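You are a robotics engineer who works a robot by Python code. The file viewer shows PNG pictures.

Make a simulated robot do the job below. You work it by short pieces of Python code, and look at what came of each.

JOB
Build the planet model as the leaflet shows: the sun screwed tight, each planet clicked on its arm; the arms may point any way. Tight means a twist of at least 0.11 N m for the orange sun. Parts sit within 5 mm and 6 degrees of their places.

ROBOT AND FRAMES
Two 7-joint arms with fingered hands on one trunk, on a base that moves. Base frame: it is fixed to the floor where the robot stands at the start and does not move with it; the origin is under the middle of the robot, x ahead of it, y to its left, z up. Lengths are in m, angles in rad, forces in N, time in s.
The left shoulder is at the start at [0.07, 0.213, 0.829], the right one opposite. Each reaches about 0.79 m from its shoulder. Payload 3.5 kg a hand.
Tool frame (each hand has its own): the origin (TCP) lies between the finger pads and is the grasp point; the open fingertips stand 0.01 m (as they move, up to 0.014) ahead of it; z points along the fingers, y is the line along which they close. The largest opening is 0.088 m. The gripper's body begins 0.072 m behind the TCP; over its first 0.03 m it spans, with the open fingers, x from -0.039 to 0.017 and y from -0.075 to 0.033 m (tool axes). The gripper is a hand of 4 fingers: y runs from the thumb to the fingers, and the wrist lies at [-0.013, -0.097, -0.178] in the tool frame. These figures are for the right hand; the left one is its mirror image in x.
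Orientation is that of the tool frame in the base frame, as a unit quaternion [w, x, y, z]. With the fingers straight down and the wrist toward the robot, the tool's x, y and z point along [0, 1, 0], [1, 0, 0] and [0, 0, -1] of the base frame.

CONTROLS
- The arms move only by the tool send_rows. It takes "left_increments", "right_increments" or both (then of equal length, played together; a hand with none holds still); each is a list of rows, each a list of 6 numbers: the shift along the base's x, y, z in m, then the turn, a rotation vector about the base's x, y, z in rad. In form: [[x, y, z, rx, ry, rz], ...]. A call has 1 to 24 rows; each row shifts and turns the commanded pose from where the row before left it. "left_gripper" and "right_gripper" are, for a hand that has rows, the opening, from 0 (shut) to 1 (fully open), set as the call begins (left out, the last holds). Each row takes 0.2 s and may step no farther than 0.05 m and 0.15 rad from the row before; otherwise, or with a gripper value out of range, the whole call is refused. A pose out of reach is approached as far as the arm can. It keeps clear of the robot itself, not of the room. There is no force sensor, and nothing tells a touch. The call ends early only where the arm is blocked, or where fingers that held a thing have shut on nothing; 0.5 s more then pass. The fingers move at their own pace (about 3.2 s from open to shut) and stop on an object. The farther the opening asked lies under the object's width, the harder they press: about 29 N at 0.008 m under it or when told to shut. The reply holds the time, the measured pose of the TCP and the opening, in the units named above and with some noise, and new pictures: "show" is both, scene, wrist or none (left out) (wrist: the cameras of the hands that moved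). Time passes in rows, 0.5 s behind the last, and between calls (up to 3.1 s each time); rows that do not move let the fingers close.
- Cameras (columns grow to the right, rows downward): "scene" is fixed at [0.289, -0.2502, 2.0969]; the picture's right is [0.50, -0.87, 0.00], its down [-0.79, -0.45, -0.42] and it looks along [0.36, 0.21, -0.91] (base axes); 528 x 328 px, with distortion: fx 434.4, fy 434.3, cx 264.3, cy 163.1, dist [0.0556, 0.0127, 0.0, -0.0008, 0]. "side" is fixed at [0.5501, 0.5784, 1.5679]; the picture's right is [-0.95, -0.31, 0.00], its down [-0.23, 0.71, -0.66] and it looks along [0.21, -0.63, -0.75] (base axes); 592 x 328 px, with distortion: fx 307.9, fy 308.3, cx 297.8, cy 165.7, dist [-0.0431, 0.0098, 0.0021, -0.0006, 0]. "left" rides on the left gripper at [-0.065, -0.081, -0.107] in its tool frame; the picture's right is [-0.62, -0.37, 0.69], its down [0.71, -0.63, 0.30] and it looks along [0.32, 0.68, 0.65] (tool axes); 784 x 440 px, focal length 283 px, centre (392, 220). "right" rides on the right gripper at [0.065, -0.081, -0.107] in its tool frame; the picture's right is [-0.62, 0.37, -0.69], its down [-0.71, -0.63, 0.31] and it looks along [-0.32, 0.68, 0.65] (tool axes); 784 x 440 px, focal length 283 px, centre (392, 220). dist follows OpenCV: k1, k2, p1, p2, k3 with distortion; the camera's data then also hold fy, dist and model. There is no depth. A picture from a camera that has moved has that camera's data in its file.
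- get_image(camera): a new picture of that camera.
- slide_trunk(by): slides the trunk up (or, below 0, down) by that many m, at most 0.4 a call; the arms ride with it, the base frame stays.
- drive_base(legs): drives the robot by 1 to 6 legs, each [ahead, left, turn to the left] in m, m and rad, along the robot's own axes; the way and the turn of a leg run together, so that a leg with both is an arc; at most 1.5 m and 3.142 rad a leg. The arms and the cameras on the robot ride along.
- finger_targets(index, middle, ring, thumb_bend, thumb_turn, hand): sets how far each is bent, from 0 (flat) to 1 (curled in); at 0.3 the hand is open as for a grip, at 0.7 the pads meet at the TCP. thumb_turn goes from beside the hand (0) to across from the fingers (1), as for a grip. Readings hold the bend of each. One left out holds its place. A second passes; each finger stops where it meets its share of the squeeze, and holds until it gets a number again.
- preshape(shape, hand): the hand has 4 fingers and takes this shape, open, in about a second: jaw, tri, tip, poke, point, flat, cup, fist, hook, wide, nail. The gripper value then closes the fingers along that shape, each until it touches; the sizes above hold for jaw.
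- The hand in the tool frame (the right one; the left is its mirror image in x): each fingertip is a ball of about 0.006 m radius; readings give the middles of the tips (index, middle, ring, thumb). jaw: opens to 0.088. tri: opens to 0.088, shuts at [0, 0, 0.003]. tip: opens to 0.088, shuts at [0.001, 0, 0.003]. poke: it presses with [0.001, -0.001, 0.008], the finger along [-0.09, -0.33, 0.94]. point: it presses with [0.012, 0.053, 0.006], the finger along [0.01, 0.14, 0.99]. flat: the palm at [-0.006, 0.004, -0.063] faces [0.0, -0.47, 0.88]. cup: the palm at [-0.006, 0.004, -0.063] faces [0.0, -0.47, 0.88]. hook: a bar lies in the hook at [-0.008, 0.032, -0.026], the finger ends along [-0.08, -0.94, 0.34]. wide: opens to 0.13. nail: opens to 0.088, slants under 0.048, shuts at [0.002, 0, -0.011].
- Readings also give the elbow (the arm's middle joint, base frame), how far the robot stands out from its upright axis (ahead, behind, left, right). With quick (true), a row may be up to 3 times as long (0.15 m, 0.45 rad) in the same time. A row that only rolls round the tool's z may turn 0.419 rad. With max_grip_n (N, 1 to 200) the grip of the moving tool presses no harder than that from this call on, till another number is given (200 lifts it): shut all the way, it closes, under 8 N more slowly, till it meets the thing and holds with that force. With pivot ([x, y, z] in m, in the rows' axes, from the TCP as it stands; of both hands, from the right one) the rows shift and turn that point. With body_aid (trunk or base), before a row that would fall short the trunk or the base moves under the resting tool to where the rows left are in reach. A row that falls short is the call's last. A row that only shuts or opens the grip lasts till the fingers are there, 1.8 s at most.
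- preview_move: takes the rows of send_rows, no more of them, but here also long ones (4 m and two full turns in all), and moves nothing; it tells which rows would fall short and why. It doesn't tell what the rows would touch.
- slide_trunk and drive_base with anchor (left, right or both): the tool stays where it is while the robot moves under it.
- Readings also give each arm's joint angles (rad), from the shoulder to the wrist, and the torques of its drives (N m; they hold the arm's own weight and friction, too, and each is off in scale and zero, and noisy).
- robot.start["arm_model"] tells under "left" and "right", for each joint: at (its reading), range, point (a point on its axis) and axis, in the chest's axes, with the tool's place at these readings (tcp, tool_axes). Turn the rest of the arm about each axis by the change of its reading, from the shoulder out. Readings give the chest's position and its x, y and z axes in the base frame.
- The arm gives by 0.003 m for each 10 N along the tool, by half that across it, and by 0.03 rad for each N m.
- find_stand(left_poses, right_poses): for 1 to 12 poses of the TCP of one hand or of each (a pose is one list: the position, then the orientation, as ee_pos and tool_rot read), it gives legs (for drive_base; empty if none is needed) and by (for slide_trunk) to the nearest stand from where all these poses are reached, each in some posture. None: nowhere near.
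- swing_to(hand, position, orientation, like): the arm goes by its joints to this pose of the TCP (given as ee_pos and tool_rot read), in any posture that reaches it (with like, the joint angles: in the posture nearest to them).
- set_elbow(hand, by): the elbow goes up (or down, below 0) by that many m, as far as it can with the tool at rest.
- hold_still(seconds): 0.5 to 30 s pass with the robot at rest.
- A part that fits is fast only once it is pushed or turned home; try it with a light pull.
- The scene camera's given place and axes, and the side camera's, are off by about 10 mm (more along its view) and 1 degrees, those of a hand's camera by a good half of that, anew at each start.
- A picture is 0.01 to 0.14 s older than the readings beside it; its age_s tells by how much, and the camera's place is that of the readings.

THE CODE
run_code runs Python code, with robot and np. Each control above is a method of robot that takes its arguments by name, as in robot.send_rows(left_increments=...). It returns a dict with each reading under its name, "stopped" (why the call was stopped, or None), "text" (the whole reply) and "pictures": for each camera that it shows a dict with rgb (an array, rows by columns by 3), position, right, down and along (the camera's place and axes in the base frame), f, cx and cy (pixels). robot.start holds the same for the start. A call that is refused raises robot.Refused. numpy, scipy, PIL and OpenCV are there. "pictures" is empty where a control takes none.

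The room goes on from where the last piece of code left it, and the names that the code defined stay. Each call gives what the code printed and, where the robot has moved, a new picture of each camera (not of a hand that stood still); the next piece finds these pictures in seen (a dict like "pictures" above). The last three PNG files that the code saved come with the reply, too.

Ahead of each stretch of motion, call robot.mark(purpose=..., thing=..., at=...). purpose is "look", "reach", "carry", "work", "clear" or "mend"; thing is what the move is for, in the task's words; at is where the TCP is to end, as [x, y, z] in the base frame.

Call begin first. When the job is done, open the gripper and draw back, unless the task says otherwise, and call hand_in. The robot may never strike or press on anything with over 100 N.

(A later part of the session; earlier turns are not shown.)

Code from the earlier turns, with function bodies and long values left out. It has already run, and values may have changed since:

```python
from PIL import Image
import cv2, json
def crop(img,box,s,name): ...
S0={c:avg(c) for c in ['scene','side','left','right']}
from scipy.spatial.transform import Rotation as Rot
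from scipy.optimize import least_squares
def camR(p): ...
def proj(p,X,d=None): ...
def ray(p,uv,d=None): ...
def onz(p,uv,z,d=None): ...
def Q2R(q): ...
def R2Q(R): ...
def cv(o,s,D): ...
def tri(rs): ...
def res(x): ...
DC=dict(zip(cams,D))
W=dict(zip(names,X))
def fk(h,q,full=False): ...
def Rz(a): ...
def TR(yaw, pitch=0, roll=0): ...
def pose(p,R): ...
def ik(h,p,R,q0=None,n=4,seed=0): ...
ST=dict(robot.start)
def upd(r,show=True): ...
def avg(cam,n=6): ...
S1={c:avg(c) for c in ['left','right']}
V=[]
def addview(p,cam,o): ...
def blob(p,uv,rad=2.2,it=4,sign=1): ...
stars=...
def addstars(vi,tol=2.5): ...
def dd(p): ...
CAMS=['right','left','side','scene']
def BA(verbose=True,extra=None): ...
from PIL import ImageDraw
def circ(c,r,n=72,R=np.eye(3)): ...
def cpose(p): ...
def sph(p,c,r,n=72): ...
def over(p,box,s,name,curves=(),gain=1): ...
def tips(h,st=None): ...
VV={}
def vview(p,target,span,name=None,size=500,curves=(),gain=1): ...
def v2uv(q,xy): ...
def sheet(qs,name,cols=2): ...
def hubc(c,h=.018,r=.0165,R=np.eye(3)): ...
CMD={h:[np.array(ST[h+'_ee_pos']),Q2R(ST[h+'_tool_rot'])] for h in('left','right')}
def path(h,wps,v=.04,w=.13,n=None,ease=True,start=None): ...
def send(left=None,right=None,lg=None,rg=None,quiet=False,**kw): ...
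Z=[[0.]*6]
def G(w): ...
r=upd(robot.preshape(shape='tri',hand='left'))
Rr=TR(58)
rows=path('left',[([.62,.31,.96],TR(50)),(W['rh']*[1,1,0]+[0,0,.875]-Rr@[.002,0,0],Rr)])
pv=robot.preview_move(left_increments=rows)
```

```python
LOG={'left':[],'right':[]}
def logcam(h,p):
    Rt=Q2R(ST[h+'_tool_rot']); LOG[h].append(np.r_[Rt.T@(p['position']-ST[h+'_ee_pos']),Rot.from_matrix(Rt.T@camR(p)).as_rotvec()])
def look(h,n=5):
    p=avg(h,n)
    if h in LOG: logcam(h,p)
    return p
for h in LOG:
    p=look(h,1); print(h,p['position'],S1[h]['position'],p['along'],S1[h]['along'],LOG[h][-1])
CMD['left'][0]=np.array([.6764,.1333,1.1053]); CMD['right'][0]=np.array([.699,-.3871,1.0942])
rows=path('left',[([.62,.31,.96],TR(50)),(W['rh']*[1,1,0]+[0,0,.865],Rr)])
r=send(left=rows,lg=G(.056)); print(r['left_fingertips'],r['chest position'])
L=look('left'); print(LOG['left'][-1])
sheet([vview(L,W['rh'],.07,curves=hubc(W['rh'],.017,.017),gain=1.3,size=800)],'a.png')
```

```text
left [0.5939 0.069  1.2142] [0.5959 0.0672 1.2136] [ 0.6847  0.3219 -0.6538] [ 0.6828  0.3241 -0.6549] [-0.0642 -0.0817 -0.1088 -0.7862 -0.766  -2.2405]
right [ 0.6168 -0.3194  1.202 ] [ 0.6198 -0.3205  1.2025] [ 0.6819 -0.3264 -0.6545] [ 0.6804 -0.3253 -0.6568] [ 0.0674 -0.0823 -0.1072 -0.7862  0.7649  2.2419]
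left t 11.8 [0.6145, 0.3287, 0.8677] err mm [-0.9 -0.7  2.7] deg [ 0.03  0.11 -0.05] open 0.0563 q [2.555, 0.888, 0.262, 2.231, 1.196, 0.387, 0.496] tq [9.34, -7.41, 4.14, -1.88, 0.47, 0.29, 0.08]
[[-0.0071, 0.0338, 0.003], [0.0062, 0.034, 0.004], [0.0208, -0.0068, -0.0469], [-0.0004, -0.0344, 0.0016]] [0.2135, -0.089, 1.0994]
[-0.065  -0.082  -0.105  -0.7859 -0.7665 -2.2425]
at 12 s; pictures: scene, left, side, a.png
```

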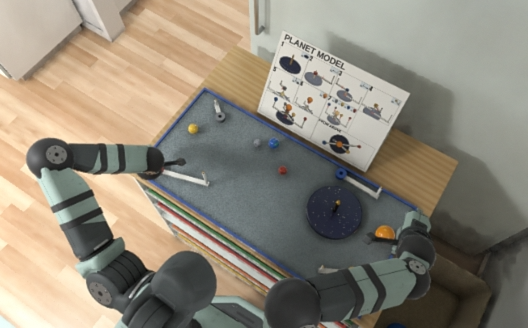

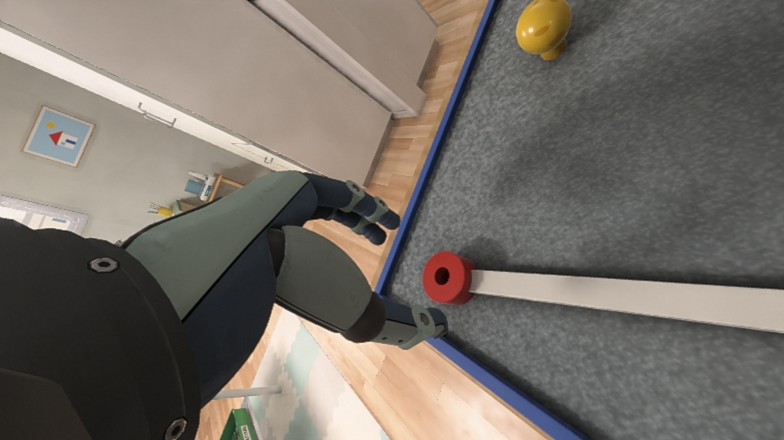

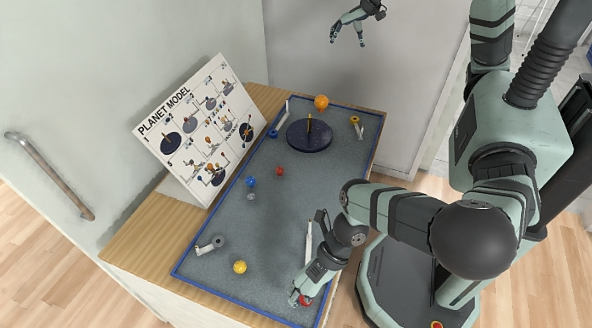

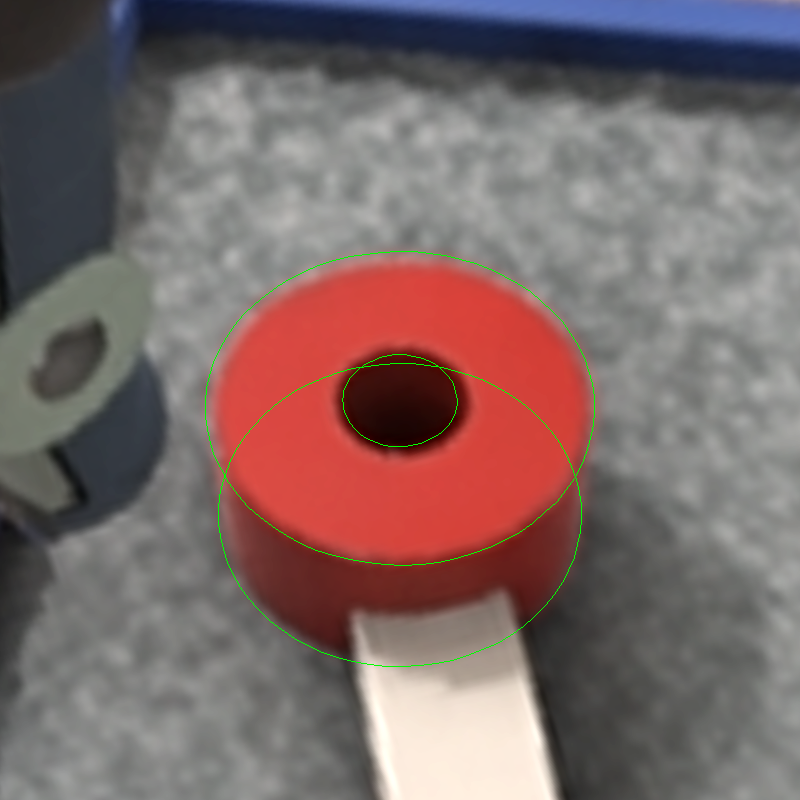

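```python
MNT={'left':(np.array([-.0655,-.0813,-.107]),Rot.from_rotvec([-.7861,-.7660,-2.2417]).as_matrix()),'right':(np.array([.0655,-.0813,-.107]),Rot.from_rotvec([-.7861,.7660,2.2417]).as_matrix())}
def fuse(h,p,wc=1.):
    o,Rm=MNT[h]; Rc=camR(p)@Rm.T; Rs=[Rc,Q2R(ST[h+'_tool_rot']),CMD[h][1]]
    Rt=Rot.from_matrix(np.array(Rs)).mean(weights=[1,1,wc*.3+1e-6]).as_matrix()
    T=np.average([p['position']-Rc@o,ST[h+'_ee_pos'],CMD[h][0]],0,weights=[1,1,wc])
    p['T']=T; p['Rt']=Rt; p['cmd']=(CMD[h][0].copy(),CMD[h][1].copy()); p['position']=T+Rt@o; p['right'],p['down'],p['along']=(Rt@Rm).T; p['tips']=np.array(ST[h+'_fingertips']); return p
def look(h,n=5,wc=1.):
    p=avg(h,n)
    if h in LOG: logcam(h,p); fuse(h,p,wc)
    return p
fuse('left',L); L1=L
addview(L1,'left',dict(rh=v2uv(VV['a.png'][0],(402,401)))) if False else None
rows=path('left',[([.6153,.3294,.8195],None)],v=.02)
r=send(left=rows)
r=send(left=Z,lg=0,max_grip_n=15); print(r['left_fingertips'])
L2=look('left'); print(L2['T'])
sheet([vview(L1,W['rh'],.06,curves=hubc(W['rh'],.017,.0165),gain=1.3,size=600),vview(L2,W['rh'],.06,curves=hubc(W['rh'],.017,.0165),gain=1.3,size=600)],'a.png')
```

```text
left t 12.9 [0.614, 0.3286, 0.8204] err mm [-1.3 -0.8  0.9] deg [ 0.03  0.11 -0.05] open 0.0563 q [2.363, 0.888, 0.284, 2.18, 1.122, 0.51, 0.517] tq [9.96, -5.86, 3.72, -1.28, 0.3, 0.38, 0.0]
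left t 15.0 [0.6138, 0.3286, 0.8203] err mm [-1.5 -0.8  0.8] deg [ 0.03  0.11 -0.05] open 0.0264 q [2.363, 0.888, 0.283, 2.18, 1.121, 0.51, 0.515] tq [9.71, -6.15, 3.95, -1.47, 0.36, 0.35, 0.04]
[[-0.0064, 0.018, 0.0034], [0.0081, 0.0176, 0.0028], [0.0211, -0.0059, -0.051], [0.0003, -0.0207, 0.0028]]
[0.6145 0.3288 0.8197]
at 15 s; pictures: scene, left, side, a.png
```

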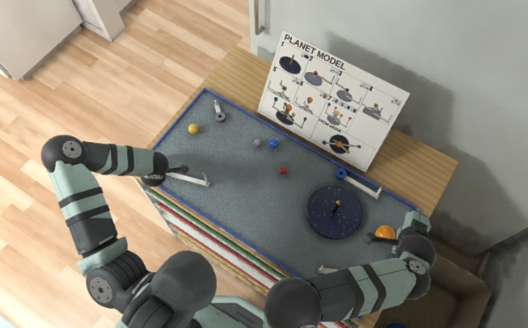

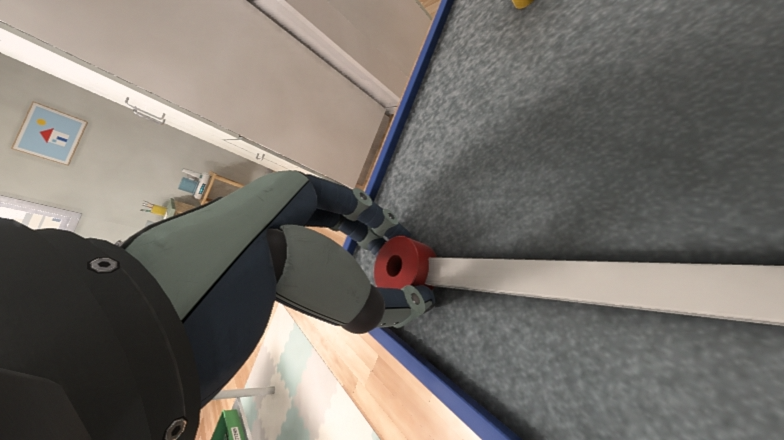

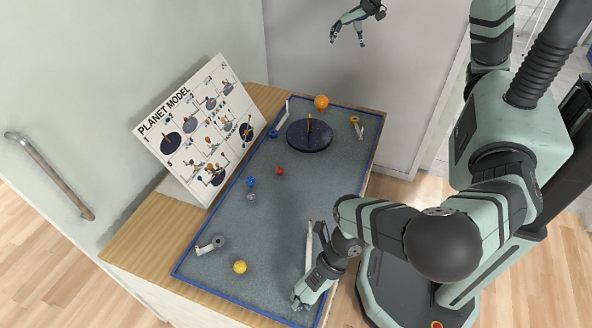

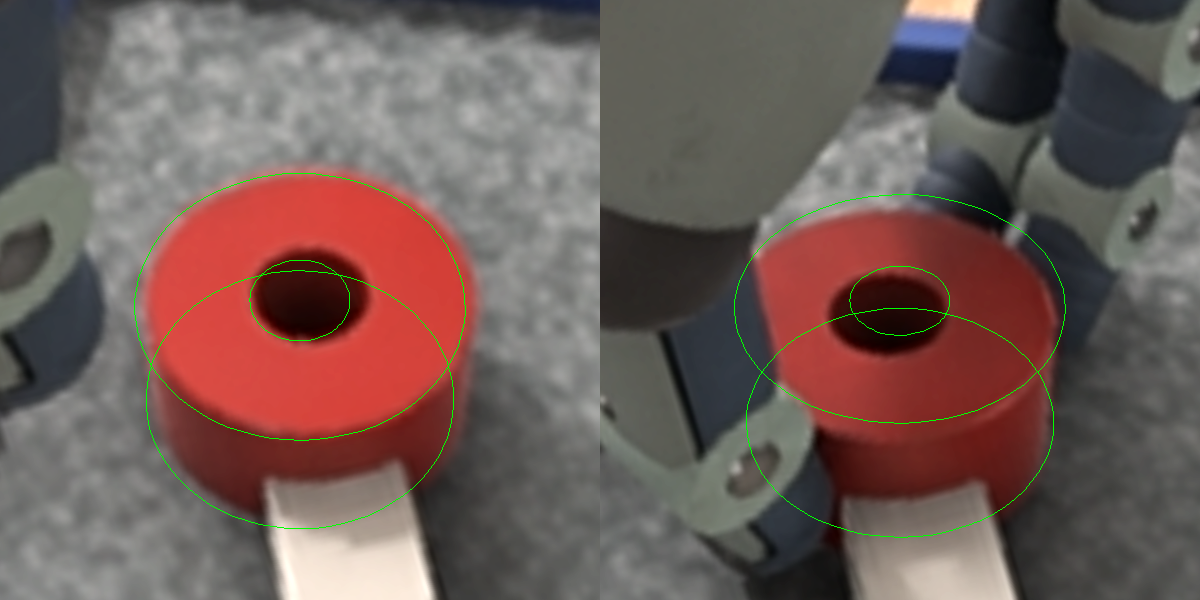

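```python
robot.mark(purpose='carry',thing='red arm',at=[.771,-.219,.84])
Rr2=TR(-58)
rows=path('left',[([.6153,.3294,.85],TR(58)),([.635,.27,.92],TR(43)),([.745,-.13,.96],TR(-50)),([.7711,-.2188,.946],Rr2)],v=.042,w=.14)
pv=robot.preview_move(left_increments=rows); print(len(rows),pv['text'])
if 'every row is in reach' in pv['text']:
    r=send(left=rows); print(r['left_fingertips'],r['chest position'])
    L3=look('left'); R3=look('right')
    sheet([vview(L3,W['post']+[0,0,.01],.1,gain=1.5,size=600,curves=[W['post']]),vview(R3,W['post']+[0,0,.01],.1,size=600,curves=[W['post']])],'a.png')
```

```text
18 every row is in reach
left fingertips at the last pose, as now bent (base frame): [[0.774, -0.239, 0.944], [0.786, -0.231, 0.944], [0.785, -0.204, 0.998], [0.759, -0.202, 0.945]]
left t 17.2 [0.6842, 0.0912, 0.9407] err mm [-86.9 310.   -5.3] deg [ 0.18 -0.2  60.27] open 0.0087 q [2.51, 0.572, 0.707, 2.241, 0.885, 0.206, -0.051] tq [10.14, -3.32, 4.38, -3.55, -0.23, 0.49, -0.01]
STOPPED stopped in row 9 (left hand): the held thing left the tool; the commanded pose is now the measured one
t: 17.2
left_ee_pos: [0.6842, 0.0912, 0.9407]
left_tool_rot: [-0.001, 0.693, 0.721, 0.002]
left_opening: 0.0087
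left_shape: tri
left_bend: [0.66, 0.67, 0.95, 0.65, 1.0]
left_fingertips: [[-0.0064, 0.0103, 0.0035], [0.0078, 0.0091, 0.003], [0.0208, -0.0062, -0.0462], [-0.0003, -0.0124, 0.0018]]
left_joint angles: [2.51, 0.572, 0.707, 2.241, 0.885, 0.206, -0.051]
left_joint torques: [10.14, -3.32, 4.38, -3.55, -0.23, 0.49, -0.01]
left_elbow: [0.4514, 0.2666, 1.2948]
right_ee_pos: [0.6976, -0.3872, 1.093]
right_tool_rot: [-0.001, 0.708, 0.706, -0.001]
right_opening: 0.0877
right_shape: jaw
right_bend: [0.3, 0.3, 0.3, 0.3, 0.97]
right_fingertips: [[0.0051, 0.0492, 0.0018], [-0.0093, 0.0498, 0.0031], [-0.0234, 0.0499, 0.0002], [0.0004, -0.0502, 0.0012]]
right_joint angles: [2.854, -0.251, -0.716, 1.93, -0.756, -0.368, 0.012]
right_joint torques: [11.96, -0.53, -1.48, -6.05, -0.06, 0.55, -0.01]
right_elbow: [0.3843, -0.2483, 1.3703]
left joints allow a turn about the tool's z of: [3.665, -2.269]
trunk travel left (down, up): [-0.662, 0.178]
robot x, y, heading: [0.2073, -0.0909, -0.008]
stands out: [0.553, 0.265, 0.431, 0.351]
chest position: [0.2152, -0.0896, 1.0985]
chest axes: [[1.0, -0.0029, -0.0029], [0.0029, 1.0, 0.0003], [0.0029, -0.0003, 1.0]]
stopped in row 9 (left hand): the held thing left the tool; the commanded pose is now the measured one
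[[-0.0064, 0.0103, 0.0035], [0.0078, 0.0091, 0.003], [0.0208, -0.0062, -0.0462], [-0.0003, -0.0124, 0.0018]] [0.2152, -0.0896, 1.0985]
at 17 s; pictures: scene, left, side, a.png
```

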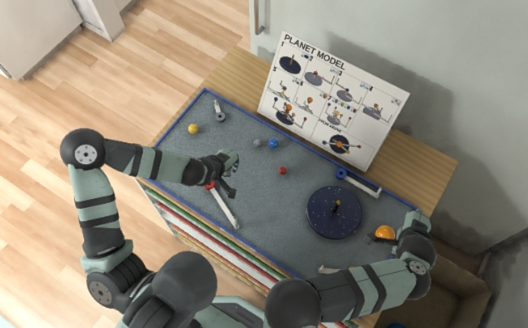

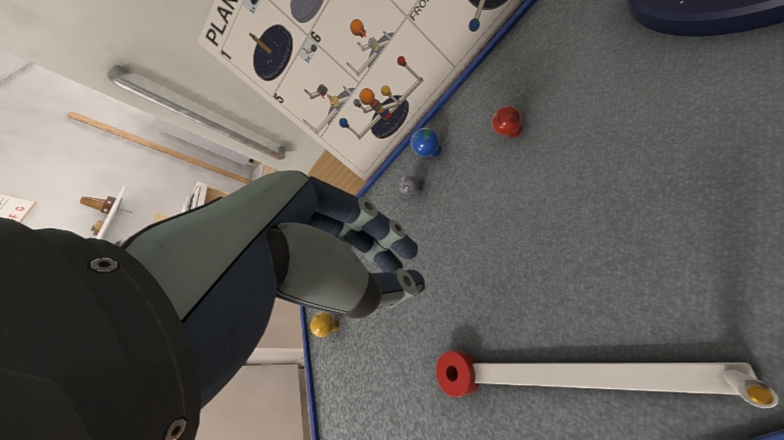

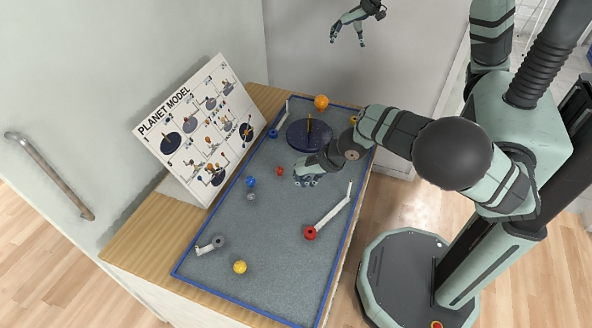

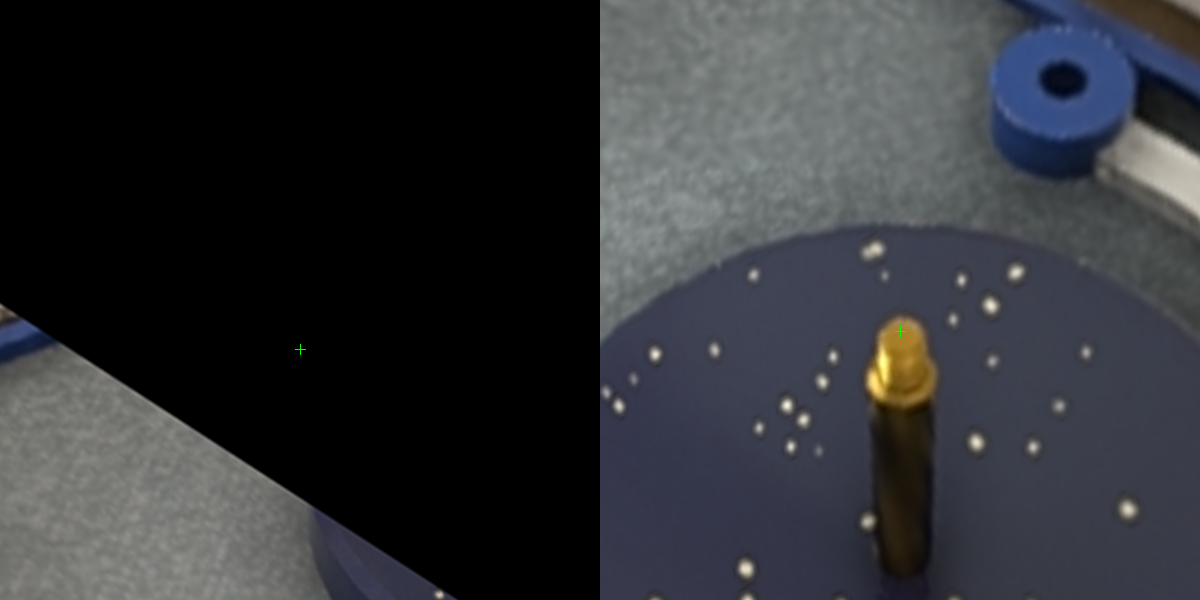

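```python
CMD['left']=[np.array(ST['left_ee_pos']),Q2R(ST['left_tool_rot'])]
_send=send
def send(left=None,right=None,**kw):
    r=_send(left,right,**kw)
    if r['stopped']:
        for h,rows in(('left',left),('right',right)):
            if rows: CMD[h]=[np.array(ST[h+'_ee_pos']),Q2R(ST[h+'_tool_rot'])]
    return r
L3=look('left'); SC=look('scene'); SD=look('side')
h0=onz(L3,(452,373),.8235,dd(L3)); p0=onz(L3,(761,395),.898,dd(L3)); print(h0,p0,np.linalg.norm((h0-p0)[:2]))
def armc(c,hd,Ln,top,R=np.eye(3),H=.017):
    A=R@Rz(hd); c=np.array(c); f=lambda P:c+np.array(P)@A.T
    o=hubc(c,H,.0165,R)
    for z in(-H,-H+.008): o.append(f([[.015,.007,z],[Ln+.007,.007,z],[Ln+.007,-.007,z],[.015,-.007,z]]))
    o.append(f([[Ln,0,-H+.008],[Ln,0,top]])); return o
hd=np.degrees(np.arctan2(*(p0-h0)[[1,0]])); print(hd)
cs=armc(h0,hd,.162,.075)
sheet([vview(p,(h0+p0)/2-[0,0,.02],.24,curves=cs,size=600,gain=1.2) for p in (L3,SC,SD)]+[vview(L3,h0,.06,size=600,gain=1.4)],'a.png')
cs0=armc(W['rh'],-76.1,.162,.075)
sheet([vview(S0['left'],W['rh']+[.01,-.04,-.01],.08,curves=cs0,size=600,gain=1.2),vview(S0['left'],W['rh']+[.01,-.04,-.01],.08,size=600,gain=1.2),vview(L3,p0,.03,size=600,gain=1.3),vview(L3,L3['T'],.07,size=600,gain=1.8,curves=[sph(L3,t,.006) for t in L3['T']+L3['tips']@L3['Rt'].T])],'b.png')
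```

```text
[0.6556 0.1618 0.8235] [0.5827 0.017  0.898 ] 0.1620747663272538
-116.7176900768184
at 17 s; pictures: a.png, b.png
```

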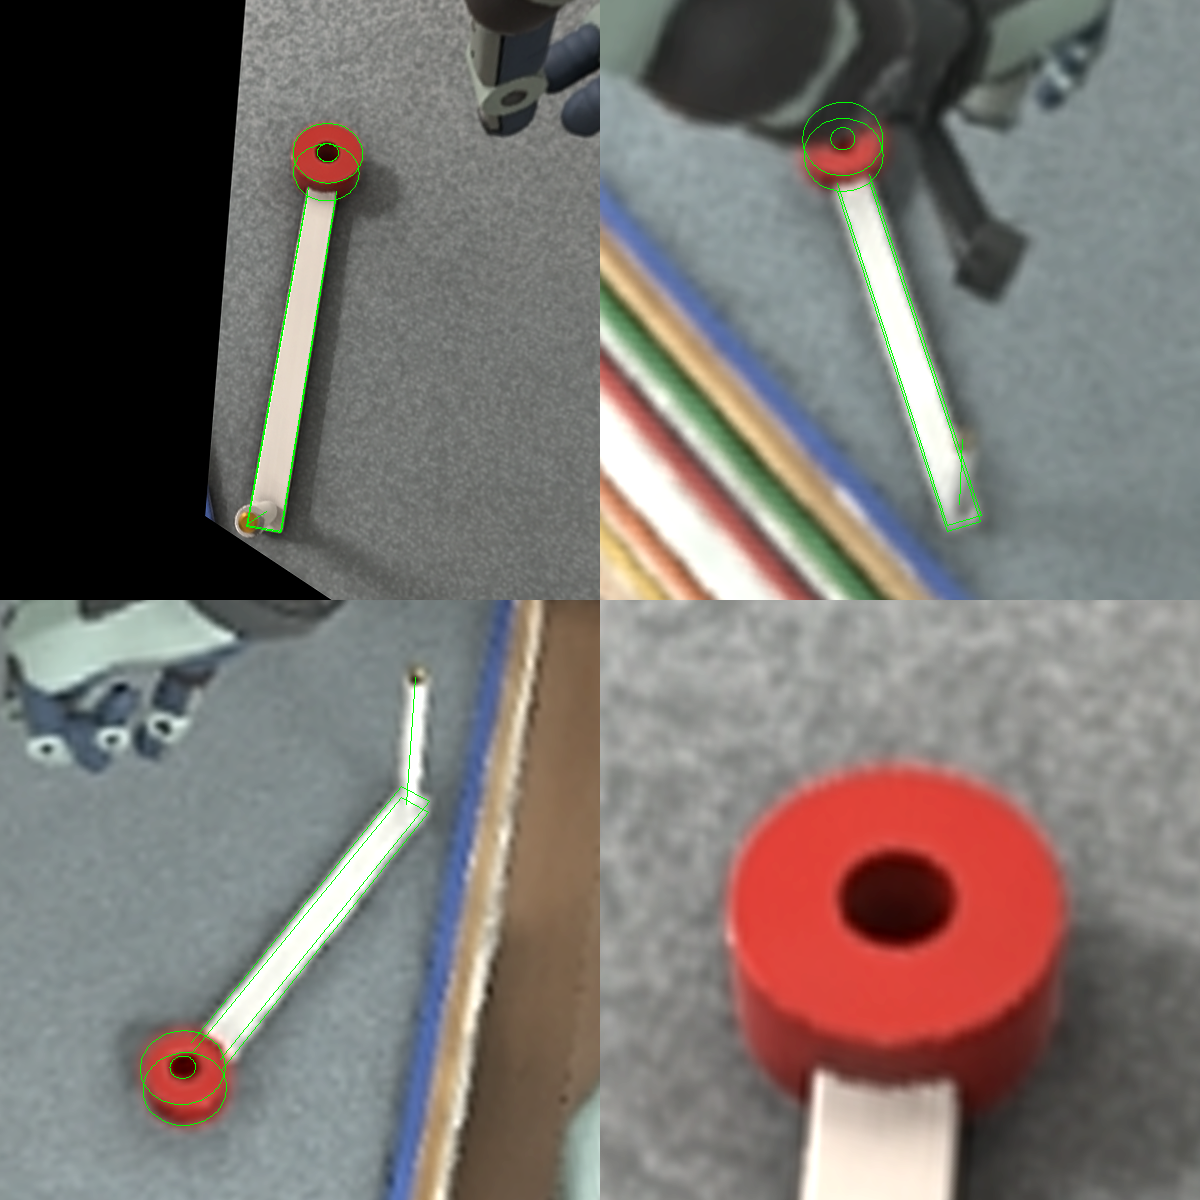

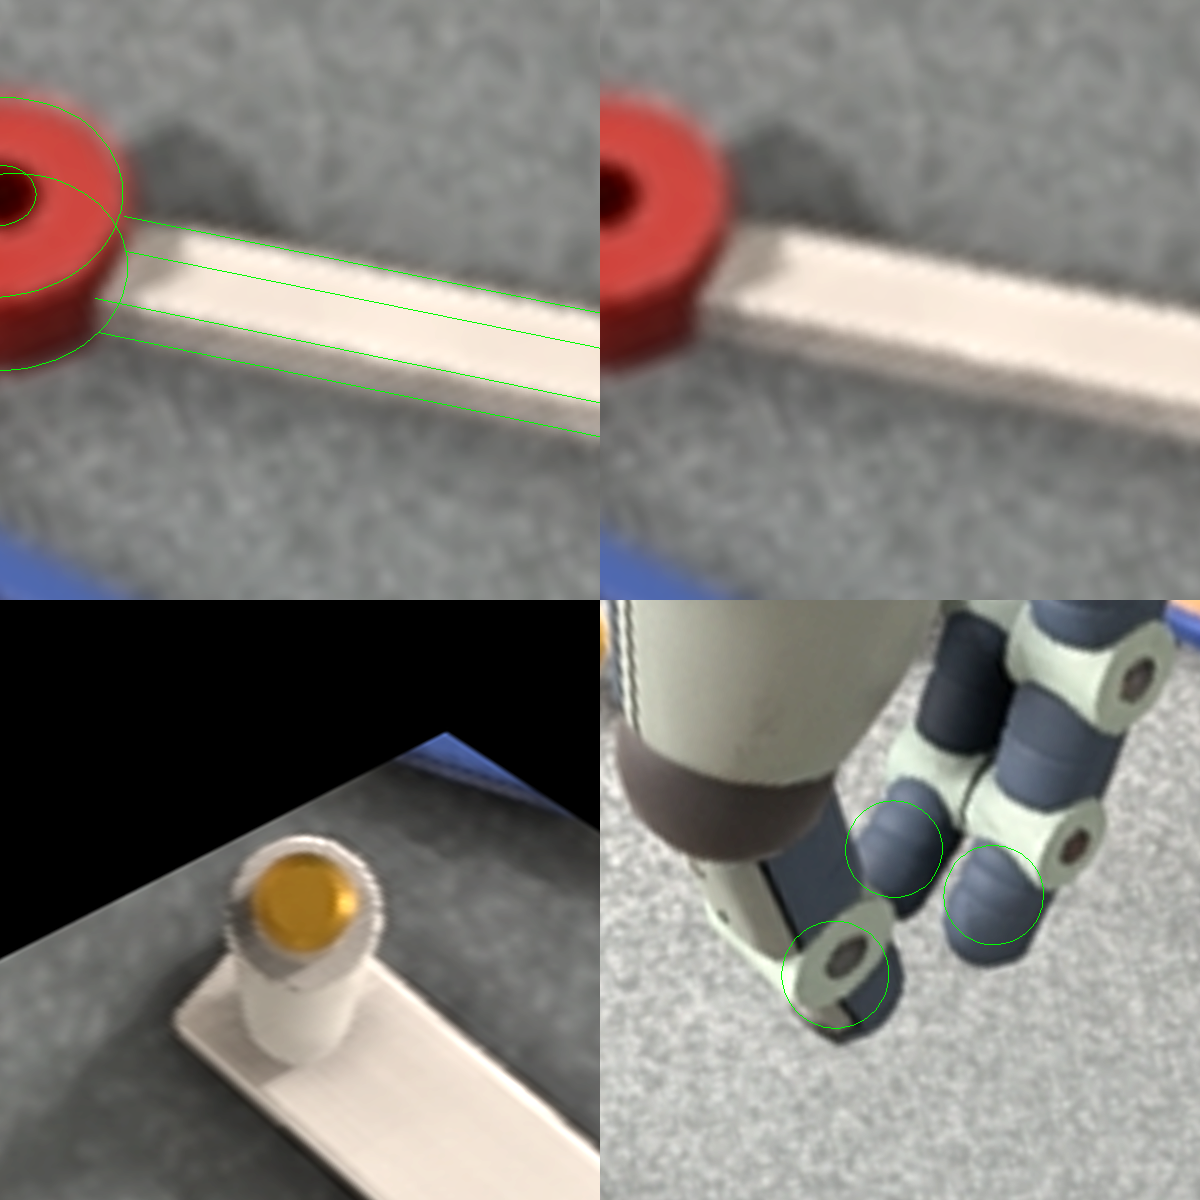

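```python
from scipy.ndimage import map_coordinates, gaussian_filter1d
def edges(p,curve,rng=3.,lw=1.):
    u=proj(p,curve[:-1],dd(p)); tg=np.roll(u,-1,0)-np.roll(u,1,0); nr=np.c_[tg[:,1],-tg[:,0]]; nr/=np.linalg.norm(nr,axis=1)[:,None]
    if 'ycc' not in p: p['ycc']=cv2.cvtColor(p['rgb'],cv2.COLOR_RGB2YCrCb).astype(float)
    s=np.arange(-rng,rng+.01,.1); U=u[:,None]+nr[:,None]*s[None,:,None]
    pr=np.stack([map_coordinates(p['ycc'][...,k],[U[...,1]-.5,U[...,0]-.5],order=1,mode='nearest')*w for k,w in enumerate((lw,1.5,1.5))],-1)
    g=np.linalg.norm(gaussian_filter1d(pr,6,axis=1,order=1,mode='nearest'),axis=2); i=g.argmax(1)
    ok=(i>1)&(i<len(s)-2)&(u[:,0]>2)&(u[:,1]>2)&(u[:,0]<p['rgb'].shape[1]-2)&(u[:,1]<p['rgb'].shape[0]-2)
    return U[np.arange(len(u)),i],ok,g.max(1)
def rays(p,U): return np.array([ray(p,u,dd(p))[1] for u in U])
def fitsph(p,c,r,rng=(4,2,1.5),keep=None):
    t,_=cpose(p); c=np.array(c,float); L0=np.linalg.norm(c-t)
    for g_ in rng:
        U,ok,g=edges(p,sph(p,c,r),g_)
        if keep is not None: ok&=keep(np.arange(72)*5.)
        v=rays(p,U[ok])
        f=lambda x:(np.arccos(np.clip(v@(x-t)/np.linalg.norm(x-t),-1,1))-np.arcsin(r/np.linalg.norm(x-t)))*p['f']
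        s=least_squares(f,c,loss='cauchy',f_scale=.3*g_/1.5,x_scale=.001); c=s.x
    return c,proj(p,c,dd(p)),r*L0/np.linalg.norm(c-t),np.median(np.abs(s.fun))
def fitcirc(p,c,r,rng=(4,2,1.5),keep=None,n=np.array([0,0,1.])):
    # circle in the plane through c with normal n; returns centre, radius
    t,_=cpose(p); c=np.array(c,float); a=np.cross(n,[0,1,0]); a/=np.linalg.norm(a); B=np.c_[a,np.cross(n,a),n]
    for g_ in rng:
        U,ok,g=edges(p,circ(c,r,R=B),g_)
        if keep is not None: ok&=keep(circ(c,r,R=B)[:-1])
        v=rays(p,U[ok]); X=(t+v*(((c-t)@n)/(v@n))[:,None]-c)@B
        s=least_squares(lambda x:(np.hypot(X[:,0]-x[0],X[:,1]-x[1])-x[2])*1000,[0,0,r],loss='cauchy',f_scale=.2*g_/1.5,x_scale=.001)
        c=c+B@np.r_[s.x[:2],0]; r=s.x[2]
    return c,proj(p,c,dd(p)),r,np.median(np.abs(s.fun))
RAD=dict(sun=.027,rp=.0135,bp=.0165,gp=.012,yp=.016)
iL1=addview(L1,'left',{}); iL3=addview(L3,'left',{})
V[iL1]['o']['rh']=fitcirc(L1,W['rh'],.0056)[1]
for vi,ns in [(0,'sun rp'),(1,'rp bp gp yp'),(2,'sun rp bp gp yp'),(3,'sun rp bp yp'),(4,'sun'),(5,'rp bp gp'),(iL1,'yp'),(iL3,'rp bp gp yp')]:
    for n in ns.split():
        c,uv,r_,e=fitsph(V[vi]['p'],W[n],RAD[n],rng=(2.5,1.5) if vi<6 else (5,3,1.5)); print(vi,n,uv,V[vi]['o'].get(n),round(r_*1000,2),round(e,2)); V[vi]['o'][n]=uv
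V[iL3]['o']['rh2']=fitcirc(L3,h0,.0056)[1]; V[iL3]['o']['rpin2']=v2uv(VV['b.png'][2],(303,303))
V[2]['o']['rh2']=v2uv(VV['a.png'][2],(183,467)); V[2]['o']['rpin2']=v2uv(VV['a.png'][2],(417,74))
import inspect
def mkBA():
    global PV
PV=np.array([.0008]*3+[.0015]*3)
def BA(verbose=True,extra=None):
    cnt={}
    for v in V:
        for n in v['o']: cnt[n]=cnt.get(n,0)+1
    nm=[n for n in cnt if cnt[n]>1]; ix={n:i for i,n in enumerate(nm)}
    for n in nm:
        if n not in W: W[n]=tri([ray(v['p'],v['o'][n],DC[v['cam']]) for v in V if n in v['o']])
    nv=len(V); pre=[]
    for v in V:
        ns=[n for n in v['o'] if n in ix]; pre.append((ns,[ix[n] for n in ns],np.array([v['o'][n] for n in ns]),np.array([.2 if n[0]=='s' and n[1:].isdigit() else .7 if n[:2] in('c_','lf') or 'pin' in n or 'post' in n else .3 for n in ns])))
    st=[ix[n] for n in nm if n[0]=='s' and n[1:].isdigit()]; hb=[ix[n] for n in ('rh','rh2','bh','yh','gh') if n in ix]
    def res(x,rep=False):
        D=x[:24].reshape(4,6); E=x[24:24+6*nv].reshape(-1,6); X=x[24+6*nv:].reshape(-1,3); r=[]
        for k,v in enumerate(V):
            ns,ii,uv,sg=pre[k]
            if len(ns):
                e=proj(v['p'],X[ii],D[CAMS.index(v['cam'])]+E[k])-uv; r.append((e/sg[:,None]).ravel())
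                if rep: print(k,v['cam'],'rms %.2f'%np.sqrt((e**2).mean()),(E[k]*1000).round(1),{n:x_.round(1).tolist() for n,x_ in zip(ns,e) if np.abs(x_).max()>.9})
            r.append(E[k]/PV/(1.6 if k<6 else 1))
        for i,c in enumerate(CAMS): r.append(D[i]/(np.array([.006,.006,.012,.01,.01,.01])*(1 if i>1 else .55)))
        r.append((X[st,2]-X[st,2].mean())/.0001); r.append((X[hb,2]-X[hb,2].mean())/.0002)
        if extra: r.append(extra(lambda n:X[ix[n]],dict(zip(CAMS,D))))
        return np.concatenate(r)
    x0=np.r_[np.concatenate([DC[c] for c in CAMS]),np.concatenate([v['p'].get('dv',np.zeros(6)) for v in V]),np.concatenate([W[n] for n in nm])]
    s=least_squares(res,x0,loss='soft_l1',f_scale=2.5,x_scale=.001); x=s.x
    for i,c in enumerate(CAMS): DC[c]=x[6*i:6*i+6]
    for k,v in enumerate(V): v['p']['dv']=x[24+6*k:30+6*k]
    for n in nm: W[n]=x[24+6*nv:].reshape(-1,3)[ix[n]]
    if verbose:
        res(x,True); print({c:(DC[c]*1000).round(1) for c in CAMS})
BA()
for n in 'rh rh2 rpin2 bh yh gh post postb s0 sun rp bp gp yp'.split(): print(n,W[n])
ch=np.array([.2145,-.0895,1.099])
for y in(-75,-90,-100,-110):
    p=W['post']*[1,1,0]+Rz(y-90)@[.06,0,0]; print(y,[ik('left',p+[0,0,z]-ch,TR(y))[:2] for z in(.83,.95)])
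```

```text
0 sun [378.1032 212.8165] (378.0, 212.75) 27.24 0.18
0 rp [233.3036  38.8826] (233.0, 38.25) 13.04 0.18
1 rp [520.4236  60.7537] (520.75, 60.75) 12.64 0.08
1 bp [468.4213  82.5035] (468.75, 82.75) 16.72 0.14
1 gp [458.1436 110.296 ] (458.25, 110.25) 10.57 0.2
1 yp [403.3293 204.0349] (403.25, 204.0) 15.4 0.15
2 sun [321.2939 102.0225] (321.375, 101.625) 25.97 0.11
2 rp [279.7533 170.6366] (279.77777777777777, 170.66666666666669) 12.83 0.1
2 bp [250.494  181.2406] (250.44444444444446, 181.11111111111111) 15.76 0.13
2 gp [250.4772 196.5558] (250.88888888888889, 196.44444444444446) 9.39 0.22
2 yp [240.0495 267.0008] (240.0, 266.8888888888889) 15.59 0.09
3 sun [385.193  234.8458] (385.0, 234.83333333333331) 27.25 0.09
3 rp [282.5569 170.6086] (282.66666666666663, 170.33333333333331) 12.35 0.09
3 bp [273.9055 143.5277] (273.83333333333337, 143.0) 16.19 0.14
3 yp [193.0271 128.6933] (193.16666666666666, 128.66666666666666) 15.44 0.09
4 sun [266.1133 264.3548] (265.6666666666667, 264.3333333333333) 27.1 0.08
5 rp [573.6296 160.8026] (573.6666666666666, 160.66666666666666) 13.15 0.2
5 bp [500.5512 173.9472] (500.33333333333337, 173.33333333333334) 15.85 0.14
5 gp [487.575  206.9396] (487.3333333333333, 207.0) 11.25 0.32
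6 yp [542.9451  25.9515] None 15.78 0.08
7 rp [506.3328 120.925 ] None 12.75 0.18
7 bp [424.238  142.0099] None 16.38 0.18
7 gp [406.1631 185.1117] None 7.97 0.23
7 yp [322.501  323.9192] None 16.11 0.2
0 right rms 0.18 [ 0.9 -0.3 -0.7 -0.   0.8  1.1] {}
1 left rms 0.22 [-0.3  0.5 -0.5 -0.3 -2.4 -1.2] {}
2 side rms 0.17 [-0.2  0.   0.1  0.2  0.   0. ] {}
3 scene rms 0.21 [ 0.  -0.1  0.1  0.1 -0.1 -0.1] {}
4 right rms 0.13 [-0.7  0.2  0.7 -0.3  0.5  0.2] {}
5 left rms 0.22 [ 0.1 -0.3  0.3  0.9 -0.   0. ] {}
6 left rms 0.03 [-0.2 -0.1 -0.3  0.2 -0.   0.1] {}
7 left rms 0.17 [ 0.4  0.2  0.2 -0.8  0.4  0.2] {}
{'right': array([ 1.1, -0.9, -0.4, -1.8,  7.5,  7.1]), 'left': array([ 1.1,  3.1, -9.4, -4.9, -7.9, -3.1]), 'side': array([-3.5,  0.9,  6.2,  4.1,  0.5,  0.8]), 'scene': array([ 1. , -1.7,  6.9,  2.3, -2.5, -2.5])}
rh [0.615  0.3314 0.8227]
rh2 [0.654  0.1637 0.8227]
rpin2 [0.5816 0.0176 0.8996]
bh [ 0.8946 -0.1806  0.8227]
yh [ 0.6302 -0.3456  0.8227]
gh [0.8786 0.266  0.8227]
post [ 0.7708 -0.2177  0.9049]
postb [ 0.7707 -0.218   0.8239]
s0 [ 0.7323 -0.1642  0.8225]
sun [ 0.7707 -0.3788  0.8444]
rp [ 0.809  -0.016   0.8237]
bp [0.8766 0.0557 0.8301]
gp [0.854  0.1067 0.8249]
yp [0.7913 0.315  0.8272]
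-75 [(np.float64(0.0011471560795214297), np.float64(0.4082645436433595)), (np.float64(0.000997000176291495), np.float64(0.41607177643805))]
-90 [(np.float64(0.00422919263253056), np.float64(0.406396478381134)), (np.float64(0.0005107359544108811), np.float64(0.4208468494428594))]
-100 [(np.float64(0.0008899408314784647), np.float64(0.37364697521653845)), (np.float64(0.0007160638882573642), np.float64(0.3941881681797658))]
-110 [(np.float64(0.0013941068947414391), np.float64(0.3174511929766812)), (np.float64(0.0011694430997085368), np.float64(0.3466910547600124))]
at 17 s; pictures: none, as the robot has not moved
```

```python
PT={h:dict(position=MNT[h][0],right=MNT[h][1][:,0],down=MNT[h][1][:,1],along=MNT[h][1][:,2],f=282.8,cx=392.,cy=220.,cam=h) for h in MNT}
fr=np.array([(248,858),(403,952),(496,910),(553,125),(658,89),(738,248)])/5+[295,180]
fl=np.array([(707,741),(561,824),(475,782),(422,90),(335,53),(258,218)])/5+[289,180]
ap=np.array([[.008,-.05,-.011],[.006,-.05,-.02],[.006,-.049,-.026],[.012,.052,-.005],[.012,.052,-.02],[-.017,.052,-.008]])
dist_=np.linalg.norm(ap-MNT['right'][0],axis=1)
tr_=np.array([(533,168),(595,248),(677,310),(165,985)])/5+[295,180]; tl_=np.array([(453,140),(394,212),(318,272),(785,872)])/5+[289,180]
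def extra(Xf,D):
    Xr=np.array([(lambda t,v:t+v*d)(*ray(PT['right'],u,D['right'])) for u,d in zip(fr,dist_)])
    e=[((proj(PT['left'],Xr*[-1,1,1],D['left'])-fl)/1.2).ravel()]
    e.append(((proj(PT['right'],np.array(robot.start['right_fingertips']),D['right'])-tr_)/np.array([2,2,2,3])[:,None]).ravel())
    e.append(((proj(PT['left'],np.array(robot.start['left_fingertips']),D['left'])-tl_)/np.array([2,2,2,3])[:,None]).ravel())
    return np.concatenate(e)
print(extra(None,DC).round(1)); BA(extra=extra); print(extra(None,DC).round(1))
for n in 'rh rh2 rpin2 bh yh gh post postb s0 sun rp bp gp yp'.split(): print(n,W[n])
hd=np.degrees(np.arctan2(*(W['rpin2']-W['rh2'])[[1,0]])); g=W['rh2']+Rz(hd)@[.06,0,0]; print(hd,g)
robot.mark(purpose='mend',thing='red arm',at=[g[0],g[1],.815])
rows=path('left',[([g[0]+.012,g[1],.90],TR(hd+90+4)),([g[0],g[1],.845],TR(hd+90))],v=.03,w=.12)
pv=robot.preview_move(left_increments=rows); print(len(rows),pv['text'])
# camera clearance to the red upright
p,R=CMD['left']
for x in rows:
    p=p+x[:3]; R=Rot.from_rotvec(x[3:]).as_matrix()@R; print(p+R@MNT['left'][0]-W['rpin2'])
```

```text
[ 0.5  1.4  0.8  0.7  0.8  0.9  2.1  0.6 -0.1  0.9  0.2 -0.9  1.  -0.8  0.9 -0.9  0.6 -0.4  0.7 -1.6 -0.8 -1.4 -0.9 -1.2 -0.6 -0.2 -0.8 -1.1]
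0 right rms 0.18 [ 0.7 -0.1 -0.9 -0.1  0.5  0.8] {}
1 left rms 0.21 [-0.5  0.7 -0.5 -0.5 -2.6 -1.2] {}
2 side rms 0.17 [-0.2  0.   0.1  0.2  0.   0.1] {}
3 scene rms 0.21 [ 0.1 -0.1  0.1  0.2 -0.1 -0.2] {}
4 right rms 0.13 [-0.8  0.5  0.5 -0.3  0.3 -0.2] {}
5 left rms 0.22 [-0.  -0.3  0.5  0.7 -0.3 -0. ] {}
6 left rms 0.03 [ 0.  -0.2 -0.5  0.3  0.2  0. ] {}
7 left rms 0.18 [ 0.2  0.3  0.3 -1.   0.2  0.1] {}
{'right': array([ 2.1, -2.2, -0.2, -2.1,  8. ,  7.3]), 'left': array([ 0.3,  2.1, -9.6, -4.9, -8.1, -3. ]), 'side': array([-4. ,  0.2,  5.4,  4.2,  0.1,  1. ]), 'scene': array([ 1.3, -2.1,  6.1,  2.8, -2.4, -2.6])}
[-0.3  0.5  0.  -0.2  0.1  0.   1.7  0.3 -0.5  0.6 -0.1 -1.2  0.1  0.2  0.   0.  -0.2  0.5 -0.2 -0.5 -0.2 -0.6 -0.3 -0.5  0.   0.5 -0.2 -0.4]
rh [0.6159 0.3316 0.8237]
rh2 [0.6549 0.1637 0.8237]
rpin2 [0.5824 0.0175 0.9004]
bh [ 0.8956 -0.1807  0.8237]
yh [ 0.6312 -0.3456  0.8236]
gh [0.8796 0.2661 0.8236]
post [ 0.7717 -0.2177  0.9059]
postb [ 0.7717 -0.218   0.8249]
s0 [ 0.7333 -0.1642  0.8235]
sun [ 0.7716 -0.3788  0.8454]
rp [ 0.81   -0.0161  0.8246]
bp [0.8776 0.0557 0.831 ]
gp [0.855  0.1067 0.8258]
yp [0.7922 0.3152 0.8282]
-116.36922618039746 [0.6282 0.11   0.8237]
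7 every row is in reach
left fingertips at the last pose, as now bent (base frame): [[0.632, 0.102, 0.84], [0.638, 0.115, 0.841], [0.631, 0.133, 0.89], [0.618, 0.116, 0.842]]
[0.0138 0.0114 0.1418]
[-0.0039  0.0256  0.1316]
[-0.0205  0.0405  0.1214]
[-0.0359  0.0559  0.1111]
[-0.0461  0.0647  0.0916]
[-0.0528  0.0681  0.065 ]
[-0.0561  0.0698  0.0516]
at 17 s; pictures: scene, side
```

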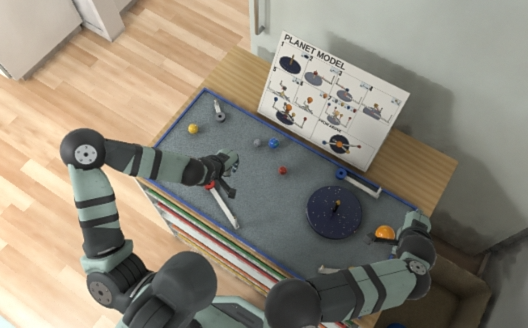

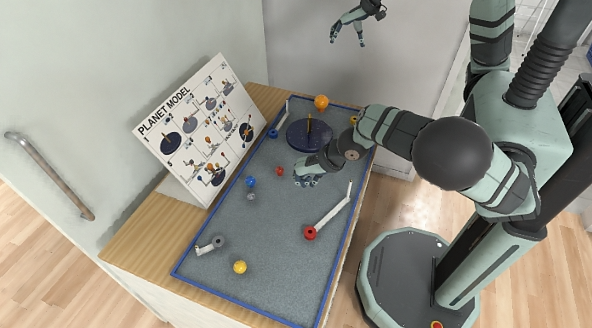

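```python
rows=path('left',[([g[0]+.008,g[1],.89],TR(hd+90+2)),([g[0],g[1],.85],TR(hd+90)),([g[0],g[1],.826],None)],v=.03,w=.12)
r=send(left=rows,lg=G(.03)); print(r['left_fingertips'])
def tipc(p): return [sph(p,t,.006) for t in (p['T']+p['tips']@p['Rt'].T)[[0,1,3]]]
L4=look('left'); print(L4['T'])
cs=armc(W['rh2'],hd,.163,.076)
sheet([vview(L4,g-[0,0,.008],.07,gain=1.4,size=600,curves=cs+tipc(L4)),vview(L4,W['rh2'],.07,gain=1.4,size=600,curves=cs)],'a.png')
```

```text
left t 19.4 [0.6273, 0.1129, 0.8231] err mm [-0.9  2.9 -2.9] deg [ 0.02 -0.26 -0.03] open 0.0289 q [2.255, 0.984, 0.494, 2.339, 0.438, 0.435, -1.026] tq [9.07, -4.54, 4.93, -0.7, -0.93, 0.25, 0.0]
[[-0.0073, 0.0212, 0.0041], [0.0071, 0.0205, 0.0028], [0.0208, -0.0062, -0.0462], [0.0002, -0.0212, 0.0026]]
[0.628  0.1123 0.8243]
at 19 s; pictures: scene, left, side, a.png
```

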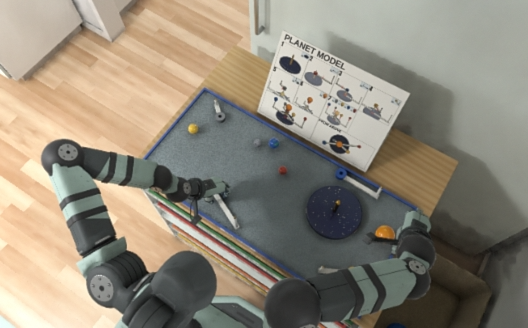

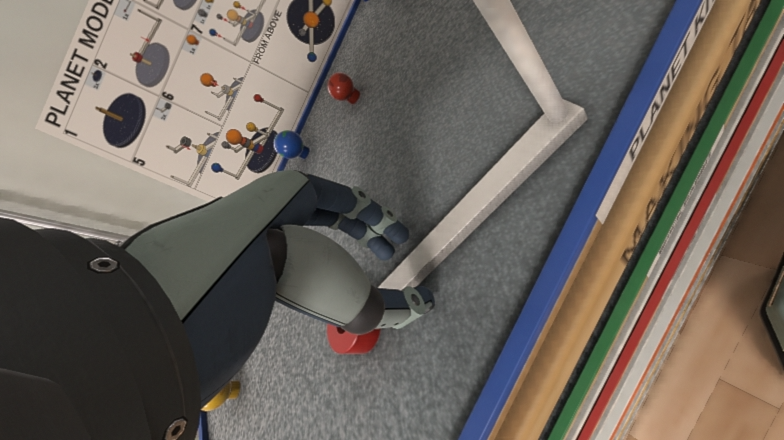

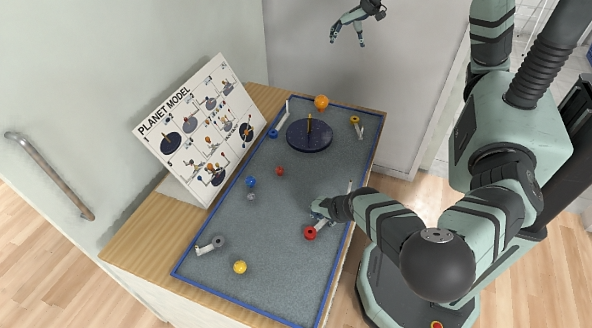

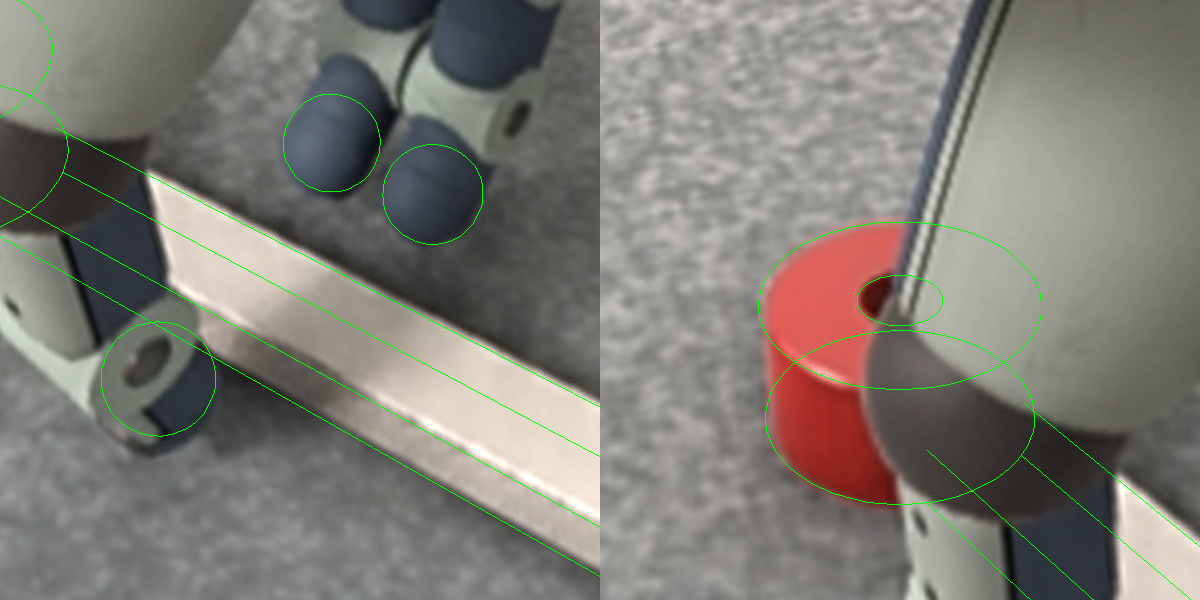

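```python
CMD['left'][0]=np.array([.628,.1128,.824])
r=send(left=path('left',[([.6282,.1105,.816],None)],v=.005)); print(r['left_fingertips'])
r=send(left=Z,lg=0,max_grip_n=22); print(r['left_fingertips'])
L5=look('left'); print(L5['T'])
sheet([vview(L5,g-[0,0,.008],.07,gain=1.4,size=600,curves=cs+tipc(L5)),vview(L5,g-[0,0,.008],.07,gain=1.4,size=600)],'a.png')
```

```text
left t 20.1 [0.6277, 0.1092, 0.8174] err mm [-0.5 -1.3  1.4] deg [ 0.02 -0.26 -0.03] open 0.0292 q [2.22, 0.965, 0.499, 2.33, 0.415, 0.457, -1.028] tq [8.35, -4.92, 4.75, 0.27, -0.92, 0.07, 0.07]
[[-0.0073, 0.0212, 0.0041], [0.0071, 0.0205, 0.0028], [0.0208, -0.0062, -0.0462], [-0.0006, -0.0224, 0.0021]]
left t 21.8 [0.6273, 0.109, 0.8171] err mm [-0.9 -1.5  1.1] deg [ 0.02 -0.26 -0.03] open 0.0073 q [2.22, 0.965, 0.499, 2.33, 0.414, 0.457, -1.028] tq [8.64, -4.12, 4.48, -0.1, -0.74, -0.01, 0.04]
[[-0.0079, 0.0089, 0.0031], [0.006, 0.0089, 0.003], [0.0211, -0.0059, -0.0497], [0.0002, -0.0118, 0.0023]]
[0.6282 0.1094 0.8173]
at 22 s; pictures: scene, left, side, a.png
```

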